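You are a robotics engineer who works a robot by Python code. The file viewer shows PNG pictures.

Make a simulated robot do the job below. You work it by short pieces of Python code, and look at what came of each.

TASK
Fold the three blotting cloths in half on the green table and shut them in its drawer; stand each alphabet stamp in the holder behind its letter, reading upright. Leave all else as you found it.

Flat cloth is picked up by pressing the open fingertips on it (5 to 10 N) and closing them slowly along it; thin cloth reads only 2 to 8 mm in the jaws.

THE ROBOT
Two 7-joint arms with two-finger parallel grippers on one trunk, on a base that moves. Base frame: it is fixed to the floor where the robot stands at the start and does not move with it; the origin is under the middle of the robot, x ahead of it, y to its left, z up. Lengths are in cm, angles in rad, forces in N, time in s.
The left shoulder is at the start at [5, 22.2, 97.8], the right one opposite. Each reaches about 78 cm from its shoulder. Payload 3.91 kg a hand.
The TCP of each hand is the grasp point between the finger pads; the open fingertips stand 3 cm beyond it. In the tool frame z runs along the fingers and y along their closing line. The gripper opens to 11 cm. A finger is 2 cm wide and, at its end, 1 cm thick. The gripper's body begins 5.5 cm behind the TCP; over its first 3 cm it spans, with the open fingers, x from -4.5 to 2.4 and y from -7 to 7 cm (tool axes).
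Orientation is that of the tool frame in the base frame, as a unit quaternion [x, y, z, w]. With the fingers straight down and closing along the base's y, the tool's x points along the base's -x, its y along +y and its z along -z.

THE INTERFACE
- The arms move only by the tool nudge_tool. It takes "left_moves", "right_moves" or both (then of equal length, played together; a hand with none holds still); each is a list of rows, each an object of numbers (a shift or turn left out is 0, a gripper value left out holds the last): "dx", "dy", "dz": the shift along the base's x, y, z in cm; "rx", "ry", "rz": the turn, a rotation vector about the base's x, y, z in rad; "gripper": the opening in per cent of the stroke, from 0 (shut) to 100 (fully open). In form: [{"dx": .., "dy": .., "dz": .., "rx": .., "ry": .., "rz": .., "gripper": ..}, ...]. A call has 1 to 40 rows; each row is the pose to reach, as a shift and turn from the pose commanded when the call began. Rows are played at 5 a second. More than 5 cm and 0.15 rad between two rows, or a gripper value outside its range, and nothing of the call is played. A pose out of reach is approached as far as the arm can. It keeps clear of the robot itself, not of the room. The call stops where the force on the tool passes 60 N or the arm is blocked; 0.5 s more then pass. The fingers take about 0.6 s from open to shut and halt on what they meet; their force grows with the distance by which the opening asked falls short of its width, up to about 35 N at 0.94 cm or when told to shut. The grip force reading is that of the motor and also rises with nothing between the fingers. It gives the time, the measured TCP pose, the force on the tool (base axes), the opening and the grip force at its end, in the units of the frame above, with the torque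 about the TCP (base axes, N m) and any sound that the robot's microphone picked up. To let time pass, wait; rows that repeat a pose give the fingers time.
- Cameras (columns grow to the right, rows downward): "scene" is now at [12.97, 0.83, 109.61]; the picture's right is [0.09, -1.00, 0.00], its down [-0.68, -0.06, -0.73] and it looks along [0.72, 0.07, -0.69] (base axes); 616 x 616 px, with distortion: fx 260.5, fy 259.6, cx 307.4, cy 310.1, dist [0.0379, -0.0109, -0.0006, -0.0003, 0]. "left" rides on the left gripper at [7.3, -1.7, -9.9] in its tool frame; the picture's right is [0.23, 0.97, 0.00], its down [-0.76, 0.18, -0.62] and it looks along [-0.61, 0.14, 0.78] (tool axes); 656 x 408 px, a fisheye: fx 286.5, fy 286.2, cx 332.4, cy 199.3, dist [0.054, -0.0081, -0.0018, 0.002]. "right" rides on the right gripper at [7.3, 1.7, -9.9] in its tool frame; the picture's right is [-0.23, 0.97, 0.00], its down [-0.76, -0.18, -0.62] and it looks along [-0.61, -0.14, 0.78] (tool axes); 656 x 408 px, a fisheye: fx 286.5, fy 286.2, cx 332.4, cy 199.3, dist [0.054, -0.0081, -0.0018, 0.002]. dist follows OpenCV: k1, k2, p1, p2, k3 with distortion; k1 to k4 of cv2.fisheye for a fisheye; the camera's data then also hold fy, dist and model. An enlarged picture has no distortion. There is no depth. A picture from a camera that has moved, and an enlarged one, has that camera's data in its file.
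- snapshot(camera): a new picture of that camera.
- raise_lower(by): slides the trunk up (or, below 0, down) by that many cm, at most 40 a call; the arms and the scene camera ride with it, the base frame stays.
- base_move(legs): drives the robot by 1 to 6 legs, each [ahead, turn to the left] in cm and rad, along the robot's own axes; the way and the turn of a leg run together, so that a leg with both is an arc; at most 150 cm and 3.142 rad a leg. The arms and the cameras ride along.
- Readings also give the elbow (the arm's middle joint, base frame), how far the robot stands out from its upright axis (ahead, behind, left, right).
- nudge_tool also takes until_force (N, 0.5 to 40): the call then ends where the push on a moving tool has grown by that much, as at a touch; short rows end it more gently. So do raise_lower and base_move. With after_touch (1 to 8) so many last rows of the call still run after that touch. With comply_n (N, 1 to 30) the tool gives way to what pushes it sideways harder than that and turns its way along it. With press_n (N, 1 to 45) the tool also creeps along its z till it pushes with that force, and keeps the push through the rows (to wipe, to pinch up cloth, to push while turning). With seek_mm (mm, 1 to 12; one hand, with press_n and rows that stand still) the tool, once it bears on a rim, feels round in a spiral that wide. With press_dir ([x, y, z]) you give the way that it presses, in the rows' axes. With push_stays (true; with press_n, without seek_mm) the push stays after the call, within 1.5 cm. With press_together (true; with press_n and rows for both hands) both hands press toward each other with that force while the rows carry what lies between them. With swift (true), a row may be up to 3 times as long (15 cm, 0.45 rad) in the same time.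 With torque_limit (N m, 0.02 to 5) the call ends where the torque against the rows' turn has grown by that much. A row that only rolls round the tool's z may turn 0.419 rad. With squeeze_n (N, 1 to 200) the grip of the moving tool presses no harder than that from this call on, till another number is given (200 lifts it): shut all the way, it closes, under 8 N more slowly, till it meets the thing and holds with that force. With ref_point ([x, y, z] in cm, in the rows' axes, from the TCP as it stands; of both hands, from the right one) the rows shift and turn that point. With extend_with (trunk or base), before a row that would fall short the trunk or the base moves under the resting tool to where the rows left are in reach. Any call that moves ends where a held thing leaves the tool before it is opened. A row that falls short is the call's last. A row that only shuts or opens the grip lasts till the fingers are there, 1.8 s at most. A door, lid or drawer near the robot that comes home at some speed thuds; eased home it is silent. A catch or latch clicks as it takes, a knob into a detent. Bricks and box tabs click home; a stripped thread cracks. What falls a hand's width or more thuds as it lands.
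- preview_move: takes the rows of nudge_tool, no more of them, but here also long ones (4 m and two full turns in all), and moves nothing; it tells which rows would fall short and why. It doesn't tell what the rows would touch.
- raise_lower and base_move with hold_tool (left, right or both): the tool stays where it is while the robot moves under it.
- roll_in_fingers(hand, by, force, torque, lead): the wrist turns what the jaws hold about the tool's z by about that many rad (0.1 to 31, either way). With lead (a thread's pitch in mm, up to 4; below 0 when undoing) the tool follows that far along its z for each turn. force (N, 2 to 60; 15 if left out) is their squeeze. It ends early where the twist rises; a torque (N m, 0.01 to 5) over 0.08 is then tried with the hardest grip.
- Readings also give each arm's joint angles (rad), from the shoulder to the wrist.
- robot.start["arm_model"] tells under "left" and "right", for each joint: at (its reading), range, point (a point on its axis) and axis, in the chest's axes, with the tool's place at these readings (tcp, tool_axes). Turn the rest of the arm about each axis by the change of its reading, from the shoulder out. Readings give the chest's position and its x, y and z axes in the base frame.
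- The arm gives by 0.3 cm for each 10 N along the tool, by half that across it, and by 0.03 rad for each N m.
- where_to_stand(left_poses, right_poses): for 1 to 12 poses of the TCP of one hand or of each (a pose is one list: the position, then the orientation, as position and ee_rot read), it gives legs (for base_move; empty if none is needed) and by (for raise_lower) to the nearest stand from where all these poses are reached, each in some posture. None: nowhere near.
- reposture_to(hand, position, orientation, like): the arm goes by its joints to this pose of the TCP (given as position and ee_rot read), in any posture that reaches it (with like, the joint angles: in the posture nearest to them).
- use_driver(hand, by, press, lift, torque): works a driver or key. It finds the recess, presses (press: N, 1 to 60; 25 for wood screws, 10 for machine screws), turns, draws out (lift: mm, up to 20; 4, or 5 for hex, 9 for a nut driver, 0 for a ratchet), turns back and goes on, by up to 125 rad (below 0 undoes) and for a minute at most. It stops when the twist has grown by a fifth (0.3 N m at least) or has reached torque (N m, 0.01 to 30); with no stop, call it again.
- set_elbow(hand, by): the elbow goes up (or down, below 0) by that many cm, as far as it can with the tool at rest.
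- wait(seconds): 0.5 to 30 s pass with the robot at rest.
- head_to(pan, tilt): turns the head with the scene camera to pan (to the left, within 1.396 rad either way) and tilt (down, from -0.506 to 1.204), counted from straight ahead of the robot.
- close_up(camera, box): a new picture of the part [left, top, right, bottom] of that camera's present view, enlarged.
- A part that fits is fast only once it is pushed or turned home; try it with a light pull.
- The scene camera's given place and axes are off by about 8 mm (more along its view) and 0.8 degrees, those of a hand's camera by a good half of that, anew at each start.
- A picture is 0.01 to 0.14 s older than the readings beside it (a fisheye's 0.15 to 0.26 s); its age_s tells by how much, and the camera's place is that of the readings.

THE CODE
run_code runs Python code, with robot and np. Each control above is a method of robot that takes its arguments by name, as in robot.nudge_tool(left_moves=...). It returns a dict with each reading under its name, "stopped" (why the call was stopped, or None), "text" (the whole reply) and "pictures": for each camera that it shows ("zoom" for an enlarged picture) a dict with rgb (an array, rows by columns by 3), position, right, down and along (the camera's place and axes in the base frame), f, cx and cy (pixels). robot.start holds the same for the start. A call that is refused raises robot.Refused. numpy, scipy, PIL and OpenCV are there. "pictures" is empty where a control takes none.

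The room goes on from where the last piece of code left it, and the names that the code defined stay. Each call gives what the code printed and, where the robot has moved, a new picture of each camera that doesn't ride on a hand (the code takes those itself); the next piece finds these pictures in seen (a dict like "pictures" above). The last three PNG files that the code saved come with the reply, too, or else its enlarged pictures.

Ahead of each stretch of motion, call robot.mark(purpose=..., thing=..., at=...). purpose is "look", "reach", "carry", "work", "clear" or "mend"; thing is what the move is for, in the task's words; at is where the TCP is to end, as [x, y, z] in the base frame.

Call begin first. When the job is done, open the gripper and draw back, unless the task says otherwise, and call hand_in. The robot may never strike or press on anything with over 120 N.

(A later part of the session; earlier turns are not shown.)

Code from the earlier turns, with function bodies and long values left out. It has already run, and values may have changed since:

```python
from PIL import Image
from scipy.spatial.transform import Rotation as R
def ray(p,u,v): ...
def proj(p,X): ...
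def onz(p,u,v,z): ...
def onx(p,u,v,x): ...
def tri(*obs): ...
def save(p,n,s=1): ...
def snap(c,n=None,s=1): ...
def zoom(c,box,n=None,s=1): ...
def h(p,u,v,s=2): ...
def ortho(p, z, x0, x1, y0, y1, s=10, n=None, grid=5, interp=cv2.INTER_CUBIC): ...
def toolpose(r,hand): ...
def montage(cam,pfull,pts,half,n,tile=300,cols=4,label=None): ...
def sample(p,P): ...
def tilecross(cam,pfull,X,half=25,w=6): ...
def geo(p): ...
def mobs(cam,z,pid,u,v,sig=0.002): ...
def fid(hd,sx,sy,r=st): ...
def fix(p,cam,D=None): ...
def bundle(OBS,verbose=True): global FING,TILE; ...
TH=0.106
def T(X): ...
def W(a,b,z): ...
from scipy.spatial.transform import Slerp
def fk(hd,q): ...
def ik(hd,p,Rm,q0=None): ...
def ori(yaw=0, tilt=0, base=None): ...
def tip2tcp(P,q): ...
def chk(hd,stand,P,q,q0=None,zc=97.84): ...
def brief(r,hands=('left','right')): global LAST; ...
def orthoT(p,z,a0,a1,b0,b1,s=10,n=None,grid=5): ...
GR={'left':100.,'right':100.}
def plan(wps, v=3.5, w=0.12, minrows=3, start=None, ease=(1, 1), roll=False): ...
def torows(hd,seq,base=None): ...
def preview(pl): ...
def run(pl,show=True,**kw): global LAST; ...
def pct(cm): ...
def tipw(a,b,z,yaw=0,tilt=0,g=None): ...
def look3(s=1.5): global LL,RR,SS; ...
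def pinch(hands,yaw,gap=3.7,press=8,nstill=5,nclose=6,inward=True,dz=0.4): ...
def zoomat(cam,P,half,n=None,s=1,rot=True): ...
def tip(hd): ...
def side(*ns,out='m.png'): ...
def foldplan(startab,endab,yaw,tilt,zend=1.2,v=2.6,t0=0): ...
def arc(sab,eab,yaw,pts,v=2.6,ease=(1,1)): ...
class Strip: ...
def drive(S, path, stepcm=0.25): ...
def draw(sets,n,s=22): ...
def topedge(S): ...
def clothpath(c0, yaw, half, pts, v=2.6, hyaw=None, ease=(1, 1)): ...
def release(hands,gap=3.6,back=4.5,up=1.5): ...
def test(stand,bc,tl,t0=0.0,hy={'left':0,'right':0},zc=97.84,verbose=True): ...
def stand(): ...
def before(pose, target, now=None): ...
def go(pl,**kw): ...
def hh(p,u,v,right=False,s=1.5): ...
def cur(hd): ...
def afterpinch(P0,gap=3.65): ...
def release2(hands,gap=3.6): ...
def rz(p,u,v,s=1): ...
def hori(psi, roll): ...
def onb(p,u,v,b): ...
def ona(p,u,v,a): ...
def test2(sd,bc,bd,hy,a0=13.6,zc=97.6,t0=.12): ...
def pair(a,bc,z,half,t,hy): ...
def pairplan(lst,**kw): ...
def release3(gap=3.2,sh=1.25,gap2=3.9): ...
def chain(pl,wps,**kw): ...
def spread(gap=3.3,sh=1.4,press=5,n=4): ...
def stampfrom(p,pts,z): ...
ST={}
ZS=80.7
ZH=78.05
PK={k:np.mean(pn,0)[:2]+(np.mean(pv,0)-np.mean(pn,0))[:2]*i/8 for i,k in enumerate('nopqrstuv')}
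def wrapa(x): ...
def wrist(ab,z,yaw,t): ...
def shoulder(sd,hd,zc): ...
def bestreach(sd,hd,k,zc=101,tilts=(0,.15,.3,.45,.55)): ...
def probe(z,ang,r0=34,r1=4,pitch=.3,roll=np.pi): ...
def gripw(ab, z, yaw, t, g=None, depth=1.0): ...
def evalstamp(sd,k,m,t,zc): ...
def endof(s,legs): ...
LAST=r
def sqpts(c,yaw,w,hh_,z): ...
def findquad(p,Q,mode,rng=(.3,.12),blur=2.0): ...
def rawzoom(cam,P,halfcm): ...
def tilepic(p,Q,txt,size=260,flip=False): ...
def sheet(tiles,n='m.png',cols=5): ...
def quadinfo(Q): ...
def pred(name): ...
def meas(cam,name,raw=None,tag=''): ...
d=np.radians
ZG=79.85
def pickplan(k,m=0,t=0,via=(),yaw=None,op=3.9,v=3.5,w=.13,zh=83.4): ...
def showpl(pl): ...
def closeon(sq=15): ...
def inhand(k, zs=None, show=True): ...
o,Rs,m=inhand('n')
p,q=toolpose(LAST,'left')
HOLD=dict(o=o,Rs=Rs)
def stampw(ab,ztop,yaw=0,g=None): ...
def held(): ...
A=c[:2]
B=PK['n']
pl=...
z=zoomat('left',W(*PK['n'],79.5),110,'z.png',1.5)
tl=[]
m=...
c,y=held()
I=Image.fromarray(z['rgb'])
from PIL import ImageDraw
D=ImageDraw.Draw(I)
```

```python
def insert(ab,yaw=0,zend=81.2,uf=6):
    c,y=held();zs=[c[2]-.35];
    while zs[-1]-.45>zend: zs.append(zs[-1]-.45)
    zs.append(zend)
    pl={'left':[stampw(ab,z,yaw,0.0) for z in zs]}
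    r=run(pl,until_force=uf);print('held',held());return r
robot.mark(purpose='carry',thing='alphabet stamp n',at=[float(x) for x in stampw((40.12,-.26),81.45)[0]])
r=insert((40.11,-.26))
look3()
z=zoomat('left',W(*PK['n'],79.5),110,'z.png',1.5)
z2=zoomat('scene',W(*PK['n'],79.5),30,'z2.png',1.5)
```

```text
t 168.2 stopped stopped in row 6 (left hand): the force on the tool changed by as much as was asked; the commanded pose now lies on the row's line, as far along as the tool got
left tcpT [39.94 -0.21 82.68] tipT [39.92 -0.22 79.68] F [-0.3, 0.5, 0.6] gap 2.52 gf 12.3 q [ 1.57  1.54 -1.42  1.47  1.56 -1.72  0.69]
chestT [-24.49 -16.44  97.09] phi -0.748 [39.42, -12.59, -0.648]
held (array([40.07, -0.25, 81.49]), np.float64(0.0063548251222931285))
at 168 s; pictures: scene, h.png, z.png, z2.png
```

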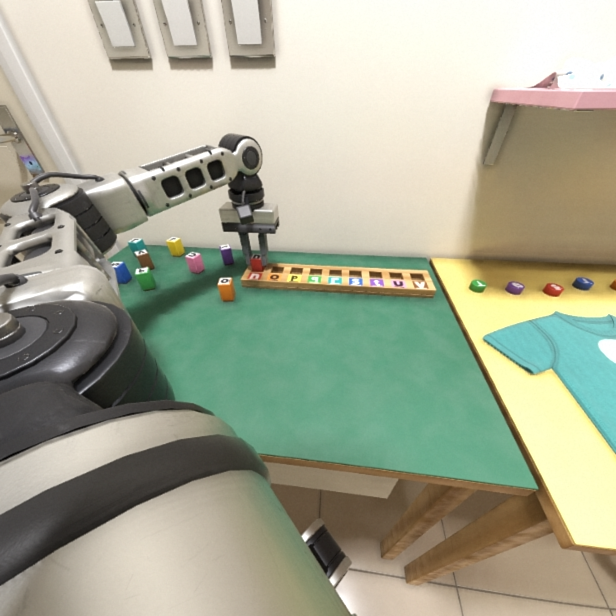

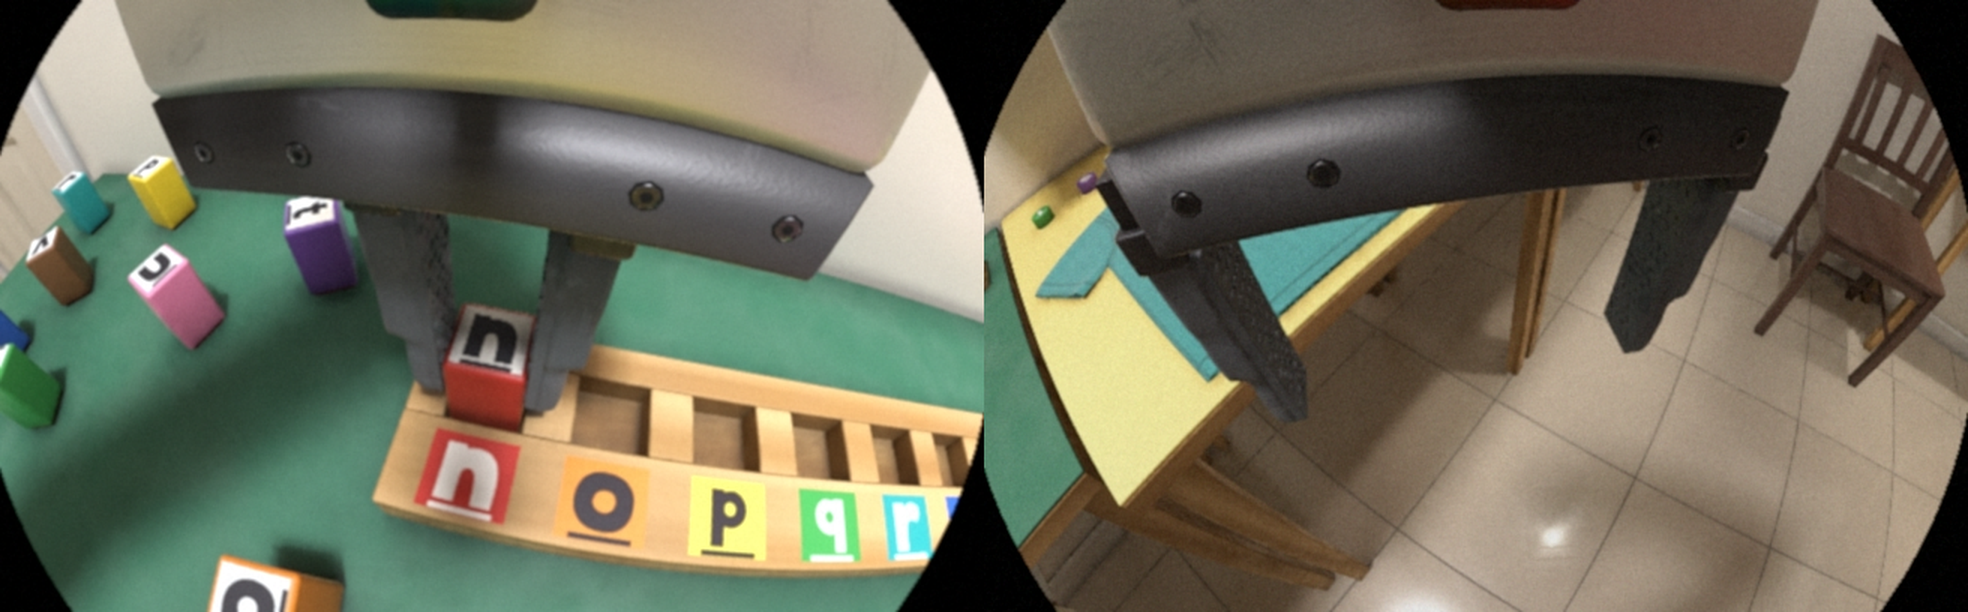

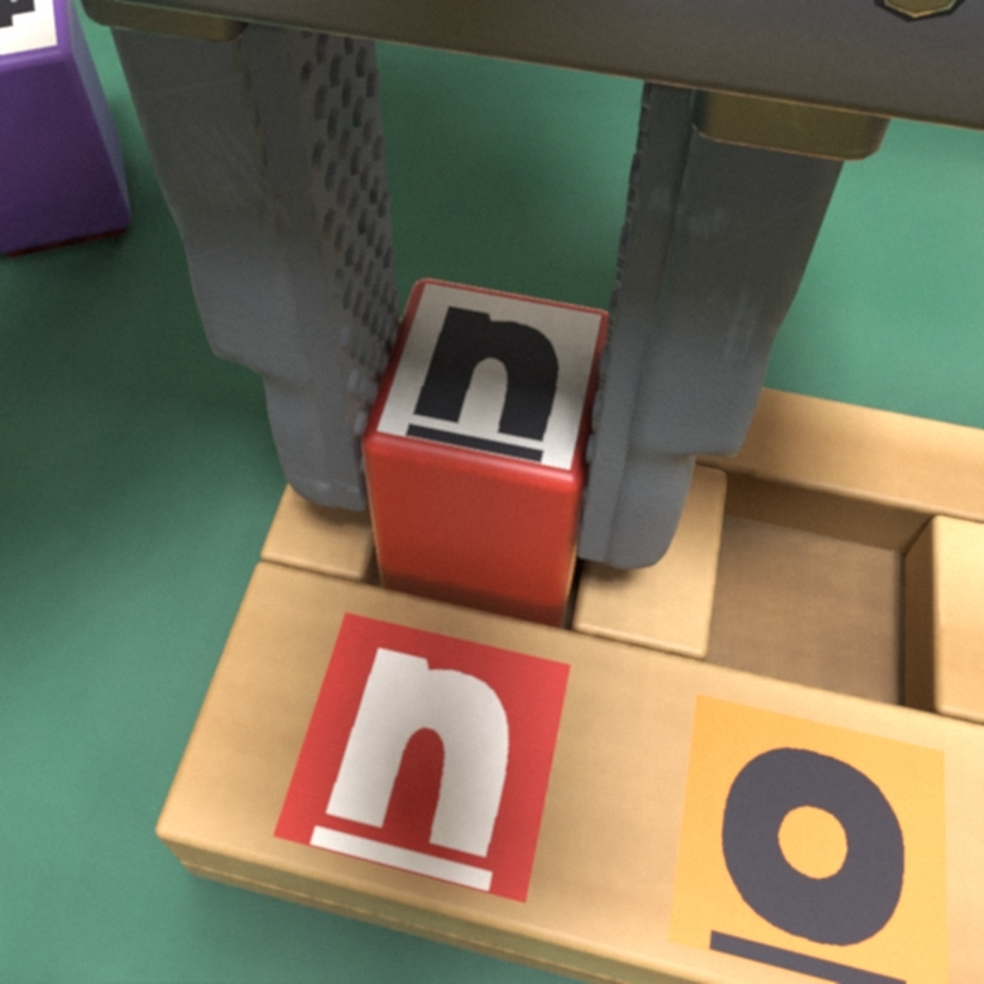

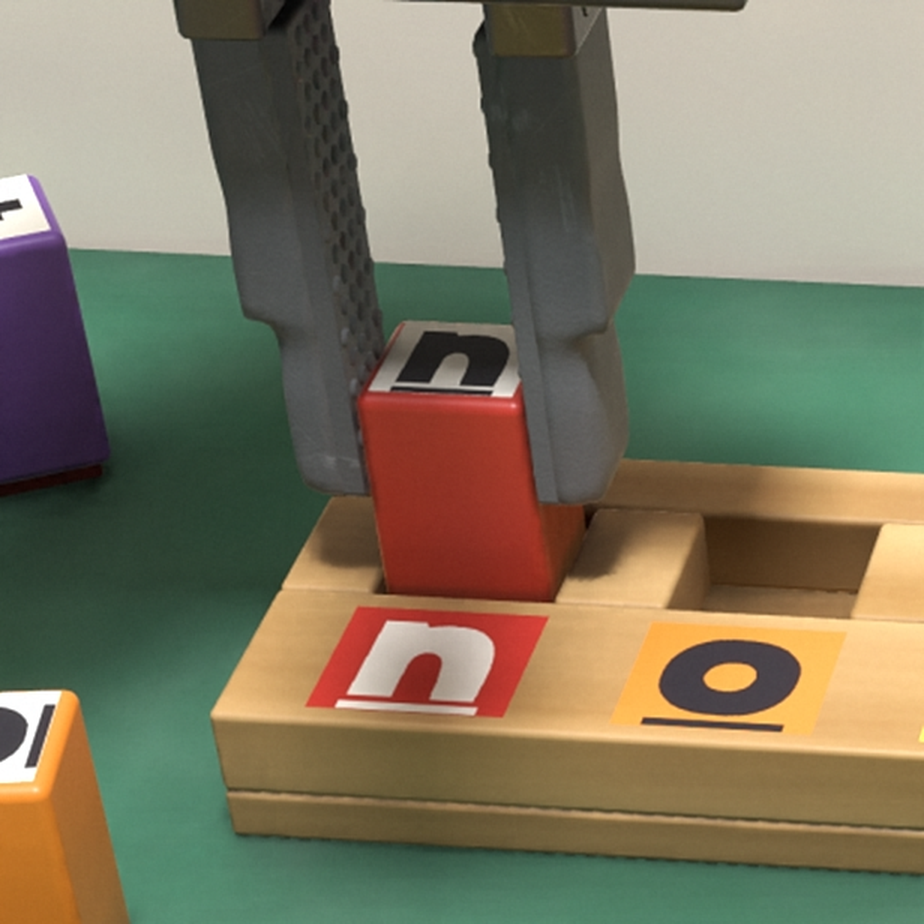

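```python
z=zoomat('scene',W(40,0,90),55,'z.png',1.5)
I=Image.fromarray(z['rgb']).resize((1232,1232),Image.LANCZOS);D=ImageDraw.Draw(I)
p,q=toolpose(LAST,'left')
def box(x0,x1,y0,y1,z0,z1,col):
    C=np.array([[x,y,zz] for x in (x0,x1) for y in (y0,y1) for zz in (z0,z1)]);uv=proj(z,p+q.apply(C))*1232/z['rgb'].shape[1]
    for i in range(8):
        for j in (1,2,4):
            if not i&j: D.line([tuple(uv[i]),tuple(uv[i|j])],fill=col)
box(-2.4,2.4,-5.6,5.6,-5.5,-11.5,'cyan');I.save('z.png')
# wall foot
z3=zoomat('scene',W(52,10,76),45,None)
I=Image.fromarray(z3['rgb']).resize((1232,1232),Image.LANCZOS);D=ImageDraw.Draw(I)
for a in (50,52,54,56):
    uv=proj(z3,np.array([W(a,b,76) for b in (-5,30)]))*1232/z3['rgb'].shape[1];D.line([tuple(x) for x in uv],fill='red');D.text(tuple(uv.mean(0)),str(a),fill='black')
I.save('z2.png')
```

```text
at 168 s; pictures: z.png, z2.png
```

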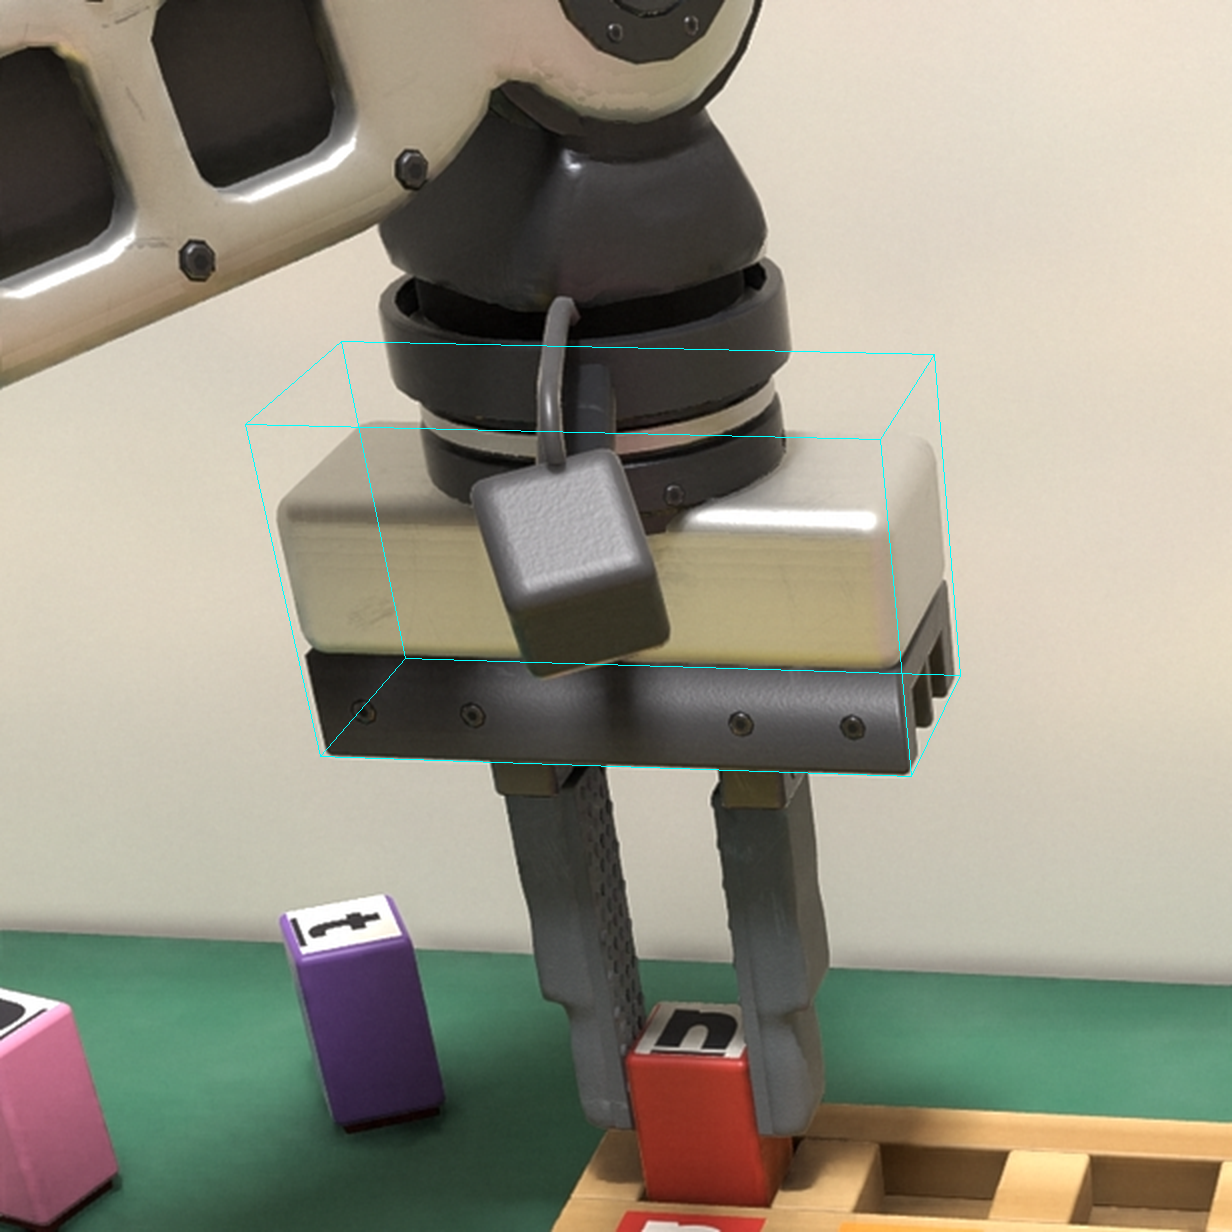

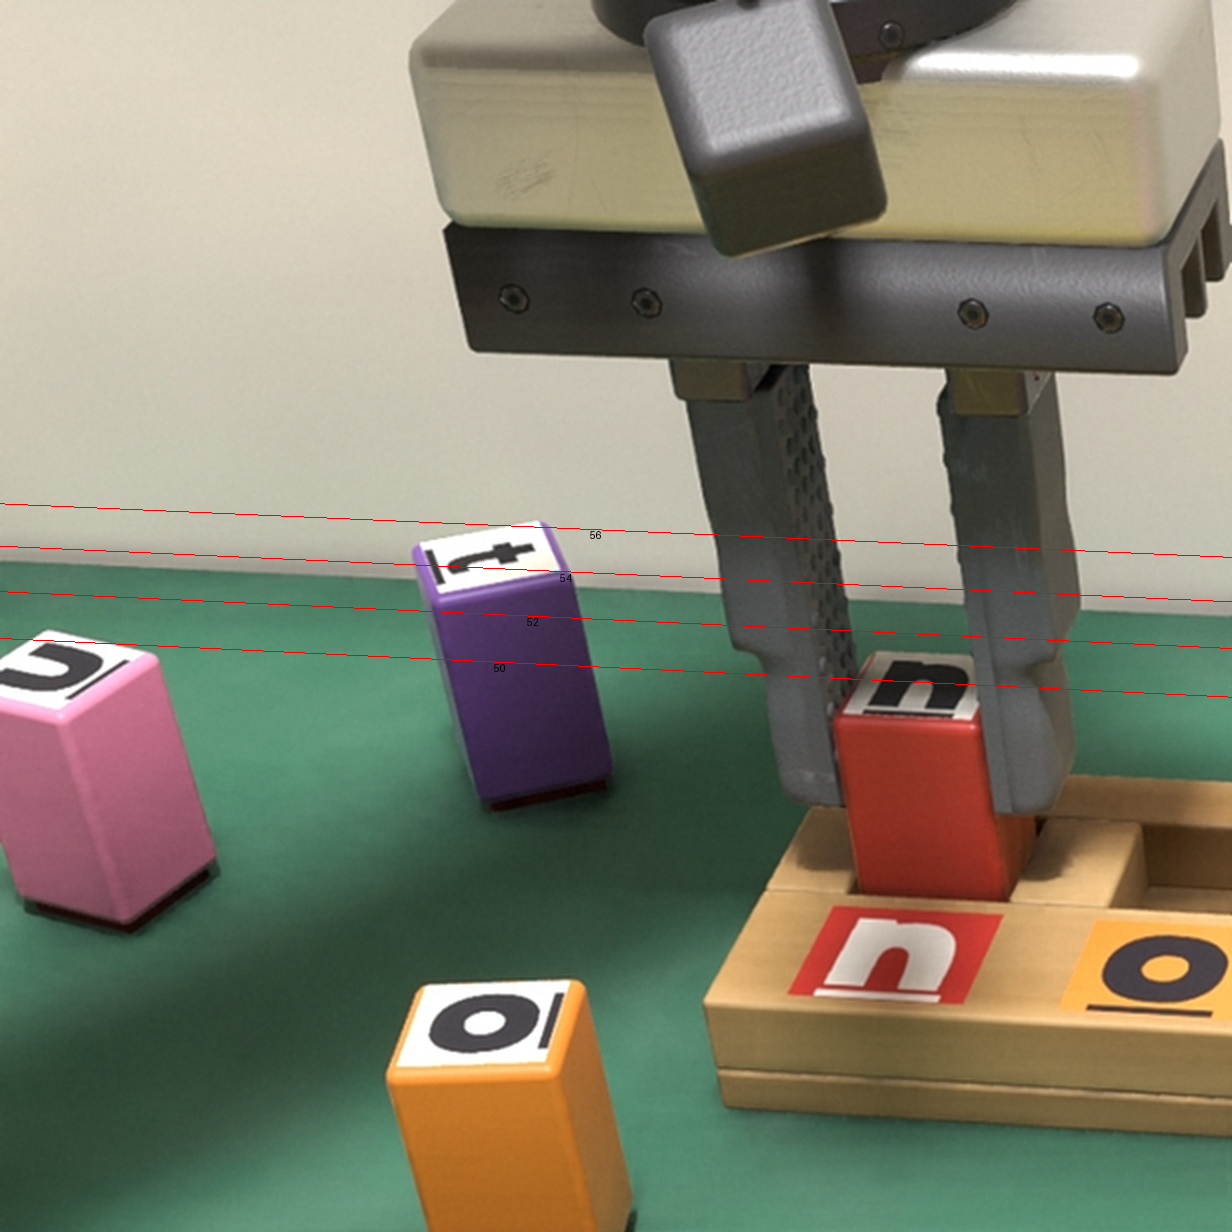

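```python
look3()
LB={k:np.array([PK[k][0]-3.45,PK[k][1]]) for k in PK};LW=[2.9,2.9]
def pred(name):
    kind,k=name[0],name[1]
    if kind=='S': return sqpts(ST[k][0],ST[k][1],2.2,2.2,ZS),'label'
    if kind=='P': return sqpts(PK[k],0,2.78,2.78,ZH),'pocket'
    if kind=='L': return sqpts(LB[k],0,LW[0],LW[1],ZH),'any'
    if kind=='H': return sqpts(PK[k],0,2.2,2.2,81.49),'label'
tl=[]
for nm in ['Ln','Lo','Lp','Lq','Lr','Po','Pp','Pq','Pr','Ps']:
    m=meas('left',nm)
    if m: tl.append(m['tile'])
sheet(tl)
```

```text
left  Ln [36.64 -0.23] -1.5 3.03 2.38 [np.float64(26.0), np.float64(14.3), np.float64(15.1), np.float64(14.5)]
left  Lo [36.67 -4.62] -1.1 2.54 2.42 [np.float64(29.5), np.float64(11.6), np.float64(11.1), np.float64(6.4)]
left  Lp [36.66 -9.52] -0.9 3.05 2.39 [np.float64(33.4), np.float64(6.7), np.float64(14.0), np.float64(7.5)]
left  Lq [ 36.84 -14.17] 0.0 3.01 2.8 [np.float64(17.1), np.float64(14.2), np.float64(14.4), np.float64(13.4)]
left  Lr [ 36.84 -18.82] -0.0 3.0 2.8 [np.float64(18.1), np.float64(15.1), np.float64(15.5), np.float64(15.1)]
left  Po [40.13 -4.86] -0.3 2.87 2.91 [np.float64(11.6), np.float64(13.2), np.float64(6.9), np.float64(10.6)]
left  Pp [40.13 -9.46] -0.0 2.87 2.88 [np.float64(14.6), np.float64(11.3), np.float64(10.2), np.float64(11.0)]
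left  Pq [ 40.13 -14.08] 0.1 2.84 2.88 [np.float64(16.7), np.float64(8.3), np.float64(9.0), np.float64(10.8)]
left  Pr [ 40.13 -18.7 ] 0.2 2.84 2.86 [np.float64(13.9), np.float64(6.1), np.float64(7.3), np.float64(6.2)]
left  Ps [ 40.13 -23.32] -0.2 2.81 2.86 [np.float64(15.6), np.float64(6.3), np.float64(7.8), np.float64(6.0)]
at 168 s; pictures: h.png, m.png
```

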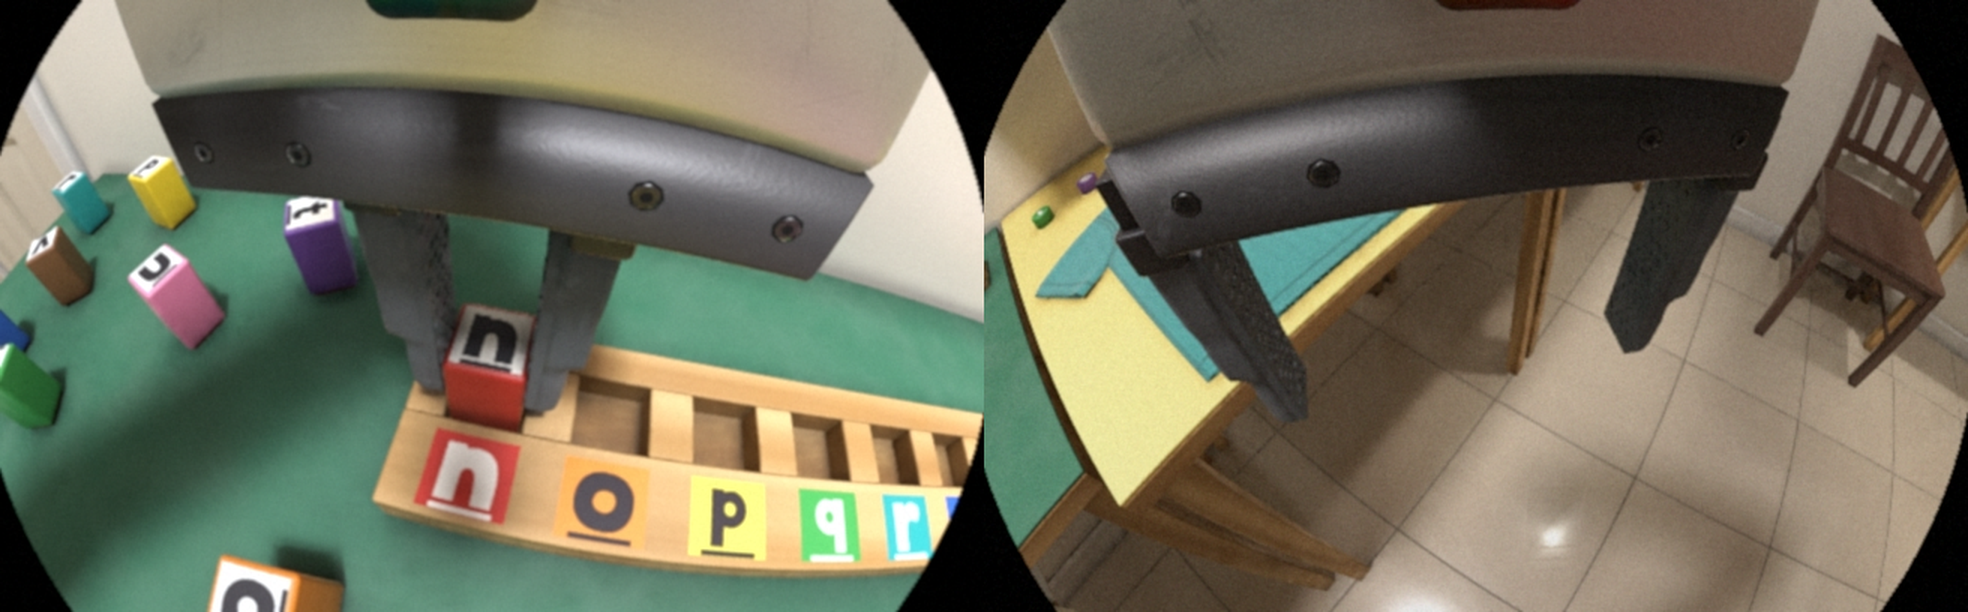

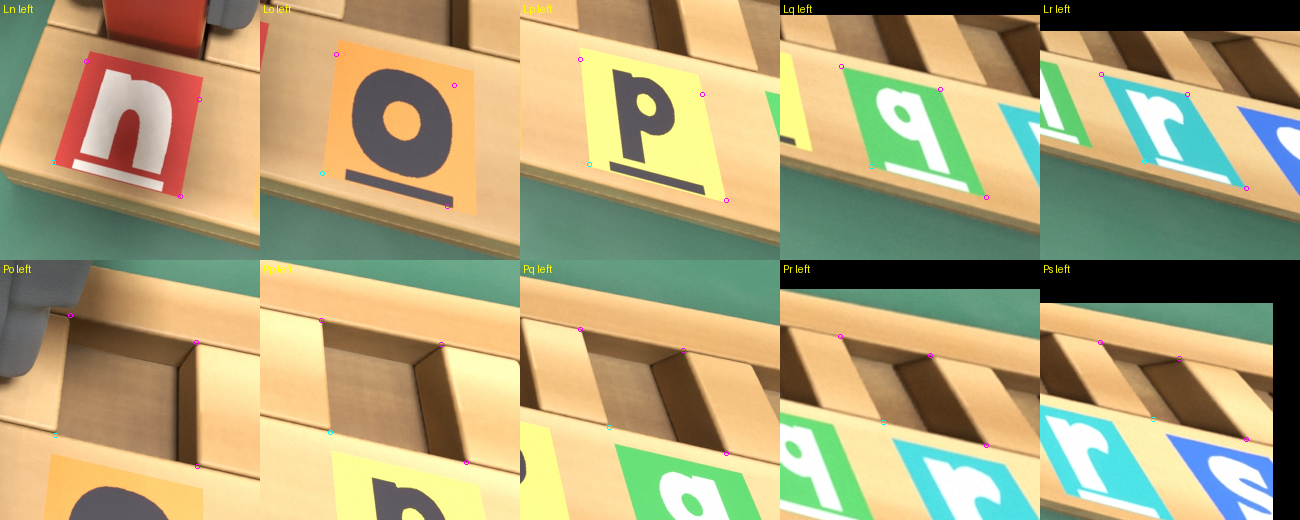

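```python
KS='nopqrstuv'
for i,k in enumerate(KS): PK[k]=np.array([40.12+.004*i,-.24-4.605*i]);LB[k]=PK[k]-[3.3,0]
LW[:]=[3.0,2.8]
ST.update({'o':(np.array([30.48,4.12]),d(99.4)),'t':(np.array([45.58,9.49]),d(-60.2)),'u':(np.array([40.68,15.70]),d(73.6)),'p':(np.array([48.3,24.52]),d(-8.8)),'r':(np.array([46.5,33.9]),d(-5.4)),'v':(np.array([40.5,28.48]),d(-134.2))})
def handyaw():
    p,q=cur('left');x=q.apply([0,1,0]);return wrapa(np.arctan2(x[1],x[0])-np.pi/2-TH)
def handtilt():
    p,q=cur('left');return np.arccos(np.clip(-q.apply([0,0,1])[2],-1,1))
def letgo(k,op=3.25):
    p,q=cur('left');robot.mark(purpose='clear',thing='alphabet stamp '+k,at=[float(x) for x in p+[0,0,3]])
    return run({'left':[(p,q,pct(op))]})
def nextplan(k,m,t,op=4.2,v=3.2,w=.13,zc=85.6,mid=None):
    p,q=cur('left');A=T(p+q.apply([0,0,2]));y0=handyaw();t0=handtilt();B=ST[k][0];y1=ST[k][1]+m*np.pi/2
    L=np.linalg.norm(B-A[:2]);f=min(.35,5/L)
    g0=GR['left']
    wps=[(p+[0,0,1.2],q,g0),(p+[0,0,2.7],q,g0)]
    for u,uy,z in ((f,f*.9,zc),(1-f,1-f*.6,zc)):
        ab=A[:2]+(B-A[:2])*u
        if mid is not None: ab=ab+np.array(mid)
        wps.append(gripw(ab,z,y0+(y1-y0)*uy,t0+(t-t0)*uy,pct(op)))
    wps+=[gripw(B,83.4,y1,t,pct(op)),gripw(B,ZG+1.5,y1,t,pct(op)),gripw(B,ZG,y1,t,pct(op))]
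    return plan({'left':wps},v=v,w=w)
g0=GR['left'];GR['left']=pct(3.25);pl=nextplan('o',-1,0,v=2.3,zc=84.8);GR['left']=g0;showpl(pl);print(preview(pl))
```

```text
[39.92 -0.22 80.23] 0.01 29.5
[39.92 -0.22 81.87] 0.01 29.5
[38.76  0.32 83.35] 0.03 33.7
[36.83  1.21 83.79] 0.05 38.1
[34.83  2.12 83.8 ] 0.1 38.2
[32.84  3.04 83.69] 0.14 38.2
[30.96  3.9  83.01] 0.15 38.2
[30.48  4.12 81.04] 0.16 38.2
[30.48  4.12 79.4 ] 0.16 38.2
[30.48  4.12 78.85] 0.16 38.2
every row is in reach
at 168 s; pictures: scene
```

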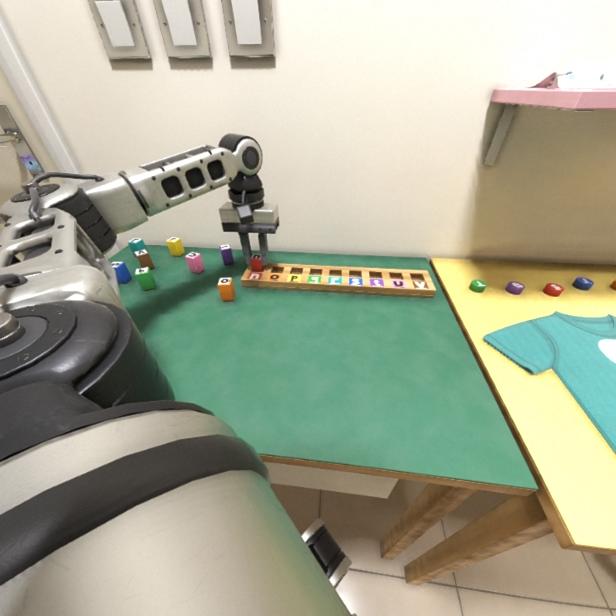

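```python
def fetch(k,m,t,**kw):
    pl=nextplan(k,m,t,**kw)
    robot.mark(purpose='reach',thing='alphabet stamp '+k,at=[float(x) for x in pl['left'][-1][0]])
    r=go(pl);assert not r['stopped']
    o,Rs,mm=inhand(k);mm['tile'].save('m0.png')
    assert abs(o[1])<.35 and abs(o[0]-np.sin(t)*-.85)<.6,o
    r=closeon();assert 2.3<r['left_finger_gap']<2.7
    o,Rs,mm=inhand(k);HOLD.update(o=o,Rs=Rs,k=k);sheet([Image.open('m0.png'),mm['tile']])
    print('held',held(),'hand yaw',np.degrees(handyaw()))
letgo('n');fetch('o',-1,0,v=2.3,zc=84.8)
meas('scene','Hn')
```

```text
t 168.8 stopped None
left tcpT [39.93 -0.22 82.57] tipT [39.92 -0.23 79.57] F [1.3, 1.1, 1.0] gap 3.23 gf 0.0 q [ 1.57  1.54 -1.42  1.47  1.56 -1.72  0.69]
chestT [-24.49 -16.43  97.1 ] phi -0.748 [39.42, -12.59, -0.648]
t 171.8 stopped None
left tcpT [30.6   4.05 81.93] tipT [30.61  4.04 78.93] F [0.9, 0.5, 1.1] gap 4.22 gf 0.1 q [ 1.6   1.88 -1.46  1.9   1.61 -1.7   0.93]
chestT [-24.48 -16.44  97.05] phi -0.748 [39.41, -12.59, -0.648]
left  So [30.74  4.05] 99.4 2.18 2.19 [np.float64(20.3), np.float64(20.1), np.float64(24.7), np.float64(33.5)]
label in tool [-0.13 -0.02  1.23] yaw 99.39999999999993
t 173.3 stopped None
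left tcpT [30.6   4.06 81.93] tipT [30.61  4.05 78.93] F [1.4, 1.2, 0.3] gap 2.52 gf 13.6 q [ 1.6   1.88 -1.46  1.9   1.61 -1.7   0.94]
chestT [-24.48 -16.43  97.04] phi -0.748 [39.42, -12.59, -0.648]
left  So [30.68  4.06] 99.4 2.19 2.2 [np.float64(19.2), np.float64(19.8), np.float64(23.3), np.float64(33.6)]
label in tool [-0.07 -0.01  1.23] yaw 99.40000000000006
held (array([30.68,  4.06, 80.7 ]), np.float64(1.7348572764823649)) hand yaw 9.554898792398452
scene  Hn [40.   -0.26] 0.1 2.2 2.25 [np.float64(12.5), np.float64(34.4), np.float64(12.8), np.float64(32.6)]
at 173 s; pictures: scene, m0.png, h.png, m.png
```

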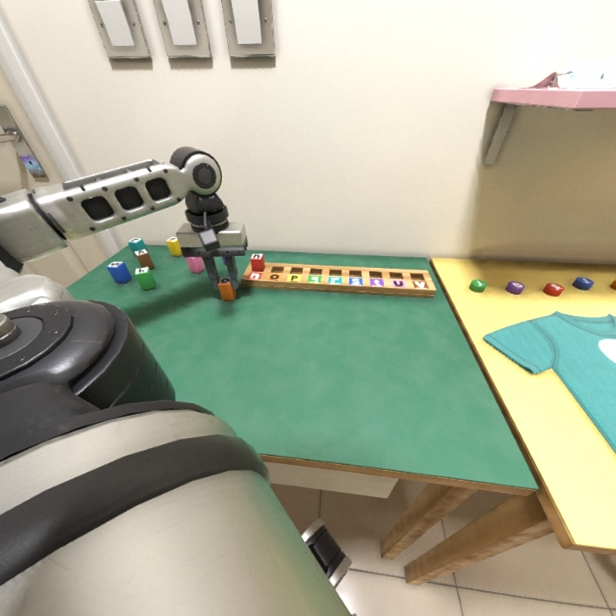

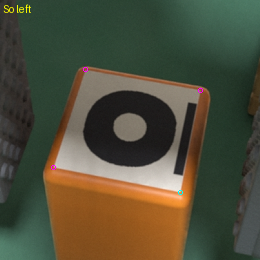

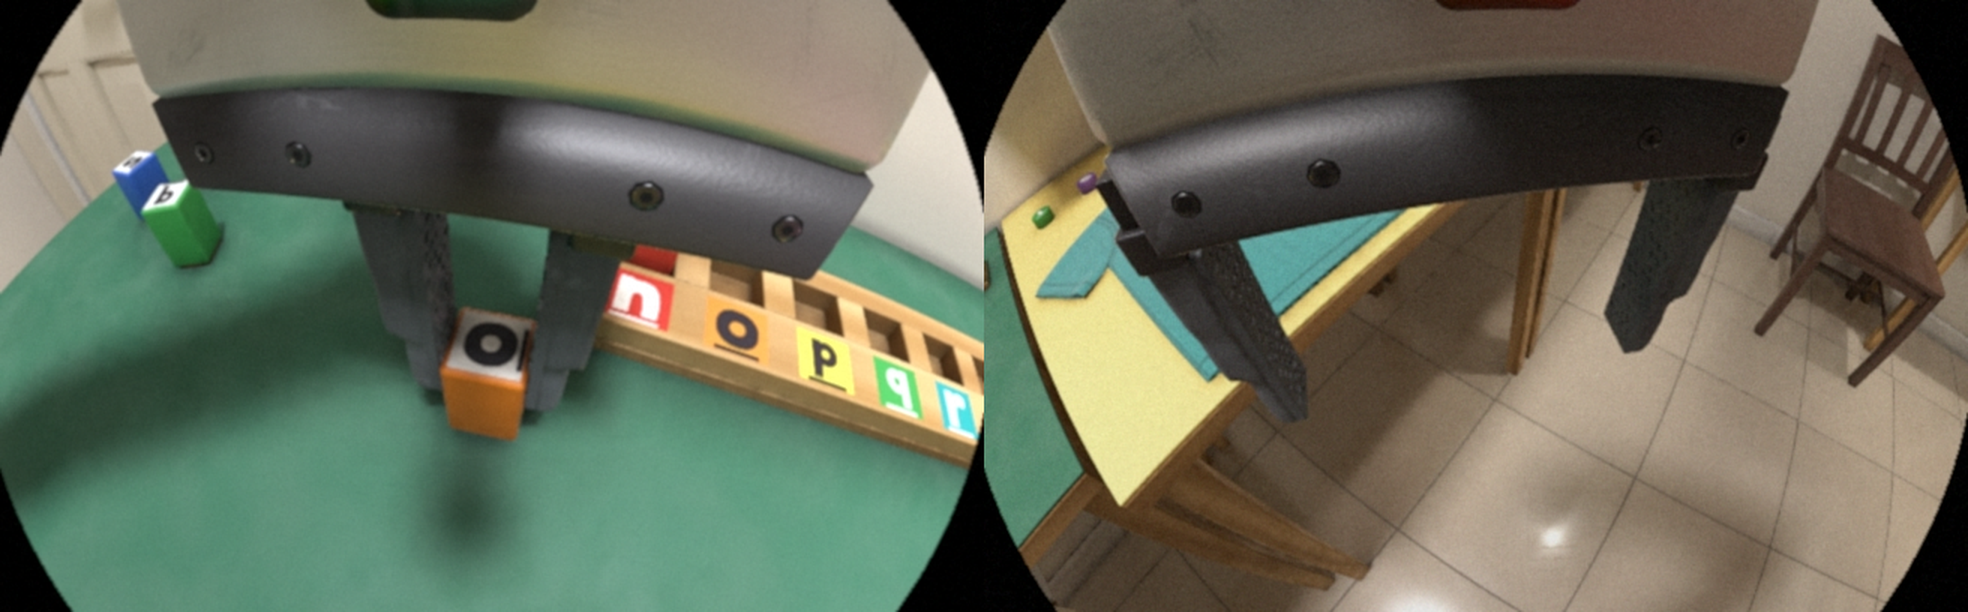

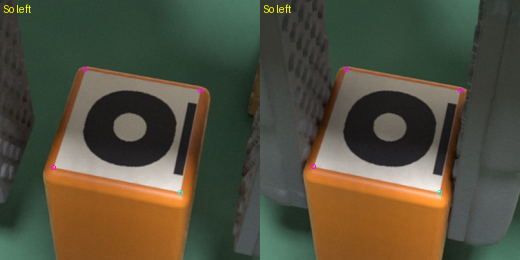

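```python
DONE={'n'}
def obst(skip):
    out=[]
    for k in KS:
        if k in skip: continue
        out.append((k,PK[k],0,81.45) if k in DONE else (k,ST[k][0],ST[k][1],80.7))
    return out
def boxd(Pt,c,y,hx,hy,ztop):
    dd=Pt[:,:2]-c;u=dd@[np.cos(y),np.sin(y)];v=dd@[-np.sin(y),np.cos(y)]
    e=np.stack([abs(u)-hx,abs(v)-hy,Pt[:,2]-ztop],1);return (np.linalg.norm(np.maximum(e,0),axis=1)+np.minimum(e.max(1),0)).min()
def grid(xs,ys,zs): return np.array([[x,y,z] for x in xs for y in ys for z in zs])
def clearance(pl,hold=None,skip=()):
    rows=[cur('left')+(GR['left'],)]+pl['left'];best={}
    for i in range(len(rows)-1):
        for f in (.25,.5,.75,1):
            p=rows[i][0]*(1-f)+rows[i+1][0]*f;q=Slerp([0,1],R.concatenate([rows[i][1],rows[i+1][1]]))(f)
            hg=max(1.26,(rows[i][2]*(1-f)+rows[i+1][2]*f)*.11/2)
            pts=[grid([-1,0,1],[s*hg,s*(hg+1)],[3,2,1.1]) for s in(1,-1)]+[grid([-1,0,1],[s*(hg+1.6)],[1.1,0,-1]) for s in (1,-1)]
            Pt=p+q.apply(np.vstack(pts));Ph=T(p+q.apply(np.vstack([grid([-2.4,2.4],[-5.6,5.6],[-5.5,-10]),grid([-4.5],[-2.5,2.5],[-5.5,-10]),grid([5.8,8.8],[-3.2,0],[-8.4,-11.4])])))
            if hold:
                S=p+q.apply(HOLD['o'])+(q*HOLD['Rs']).apply(grid([-1.26,0,1.26],[-1.26,0,1.26],[-4.7,-3,-1.5,0]));Pt=np.vstack([Pt,S])
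            Pt=T(Pt)
            ds={k:boxd(Pt,c,y,1.26,1.26,zt) for k,c,y,zt in obst(set(skip)|({hold} if hold else set()))}
            ds['holder']=boxd(Pt,np.array([39,-18.66]),0,4.2,21.2,78.1);ds['wall']=53.2-max(Ph[:,0].max(),Pt[:,0].max())
            for k,v in ds.items():
                if v<best.get(k,(9,))[0]: best[k]=(round(v,2),i)
    return {k:v for k,v in sorted(best.items(),key=lambda x:x[1][0]) if v[0]<3.5}
def carryplan(k,v=3.2,w=.13,zc=87.2,mids=None,zh=83.3,lift=None):
    c,y=held();y=ST[k][1]+wrapa(y-ST[k][1]);A=c[:2];B=PK[k];L=np.linalg.norm(B-A)
    if mids is None:
        f=min(.33,6/L);mids=[(A+(B-A)*f,zc,1-f*.9),(B-(B-A)*f,zc,f*.7)]
    wps=[stampw(A,ZS+1.2,y)]+([stampw(A+(np.array(mids[0][0])-A)*.12,lift,y*.98)] if lift else [])+[stampw(ab,z,y*u) for ab,z,u in mids]+[stampw(B,85.2,0),stampw(B,zh,0)]
    return plan({'left':wps},v=v,w=w)
pl=carryplan('o',mids=[((32.3,1.2),84.6,.72),((35.6,-3.2),85.3,.3),((38.8,-4.7),85.4,.06)],v=2.6,w=.14);showpl(pl);print(clearance(pl,'o'));print(preview(pl))
```

```text
[30.61  4.05 79.56] 0.17 0.0
[30.67  3.94 80.79] 0.09 0.0
[31.05  3.24 81.78] -0.04 0.0
[31.63  2.23 82.44] -0.18 0.0
[32.21  1.27 82.82] -0.31 0.0
[32.74  0.43 83.03] -0.45 0.0
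[33.29 -0.45 83.2 ] -0.58 0.0
[33.88 -1.32 83.34] -0.72 0.0
[34.53 -2.15 83.44] -0.86 0.0
[35.25 -2.87 83.51] -0.99 0.0
[36.06 -3.48 83.56] -1.13 0.0
[37.02 -4.04 83.6 ] -1.26 0.0
[38.16 -4.48 83.63] -1.4 0.0
[39.88 -4.75 83.53] -1.53 0.0
[40.13 -4.77 82.16] -1.57 0.0
[40.13 -4.77 81.53] -1.57 0.0
{'holder': (np.float64(0.5), 15), 'n': (np.float64(1.35), 12)}
every row is in reach
at 173 s; pictures: scene
```

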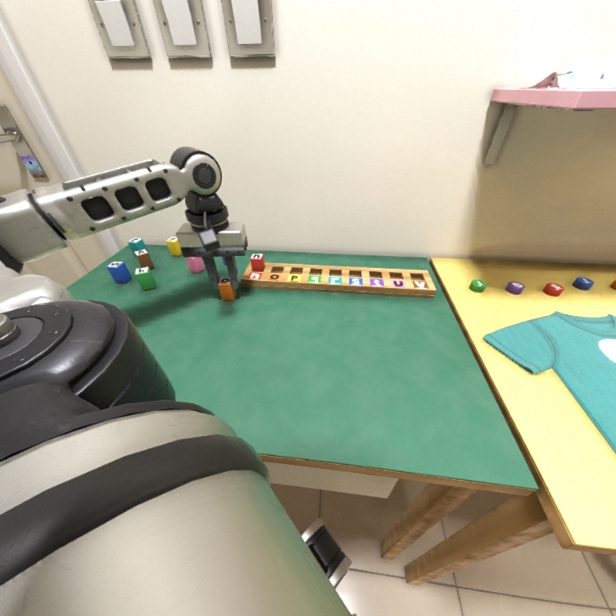

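```python
def meas2(cam,name,rng):
    Q,mode=pred(name);raw=rawzoom(cam,Q.mean(0),3.5)
    if raw is None: return None
    p=fix(raw,cam);Q2,info=findquad(p,Q,mode,rng=rng);c,y,w,h_=quadinfo(Q2)
    return dict(c=c,yaw=y,w=w,h=h_,info=info,tile=tilepic(p,Q2,name+cam,flip=cam!='scene'),off=c-T(Q.mean(0))[:2])
def hover(k):
    look3();i=KS.index(k);tl=[];offs=[]
    for j in range(max(0,i-1),min(9,i+3)):
        kk=KS[j]
        for nm in (['P'+kk] if (kk not in DONE and kk!=k) else [])+['L'+kk]:
            m=meas2('left',nm,(.2,.08))
            if m is None: continue
            ww,hh_=(2.87,2.88) if nm[0]=='P' else (3.0,2.8)
            ok=abs(m['w']-ww)<.07 and abs(m['h']-hh_)<.07 and abs(m['yaw'])<.015
            print(nm,'off',m['off'],'yaw',round(np.degrees(m['yaw']),1),round(m['w'],2),round(m['h'],2),ok);tl.append(m['tile'])
            if ok and abs(j-i)<=1: offs.append(m['off'])
    c,y=held();z=zoomat('left',W(*PK[k],79.8),100)
    Q,info=findquad(z,sqpts(c[:2],y,2.2,2.2,c[2]),'label',rng=(.2,.08));c2,y2,w,h_=quadinfo(Q);print('held',c,round(np.degrees(y),2),'seen',c2,round(np.degrees(y2),2),round(w,2),round(h_,2))
    I=Image.fromarray(z['rgb']);D=ImageDraw.Draw(I)
    for Q_,col in [(sqpts(c[:2],y,2.52,2.52,ZH),'cyan'),(Q,'lime'),(sqpts(PK[k],0,2.87,2.87,ZH),'red')]:
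        uv=proj(z,Q_);D.line([tuple(x) for x in uv]+[tuple(uv[0])],fill=col)
    I.rotate(180).resize((984,984),Image.LANCZOS).save('z.png');sheet(tl)
    off=np.mean(offs,0) if offs else None;print('mean off',off);return off
robot.mark(purpose='carry',thing='alphabet stamp o',at=[float(x) for x in stampw(PK['o'],81.4)[0]])
r=go(pl);off=hover('o')
```

```text
t 177.0 stopped None
left tcpT [40.13 -4.74 84.53] tipT [40.12 -4.74 81.53] F [0.1, 0.8, 0.6] gap 2.52 gf 13.2 q [ 1.59  1.43 -1.38  1.46  1.55 -1.78 -0.79]
chestT [-24.48 -16.44  97.17] phi -0.748 [39.42, -12.59, -0.648]
Ln off [0.03 0.14] yaw 0.0 3.02 2.59 False
Lo off [0.03 0.1 ] yaw 0.1 3.03 2.6 False
Pp off [ 0.06 -0.03] yaw -0.0 2.44 2.65 False
Lp off [0.06 0.1 ] yaw -0.3 2.96 2.64 False
Pq off [-0.08  0.17] yaw -0.6 2.84 2.94 True
Lq off [-0.22  0.1 ] yaw -2.0 2.96 2.88 False
held [40.11 -4.81 83.3 ] -0.23 seen [40.04 -4.66] -0.23 2.19 2.21
mean off None
at 177 s; pictures: scene, h.png, z.png, m.png
```

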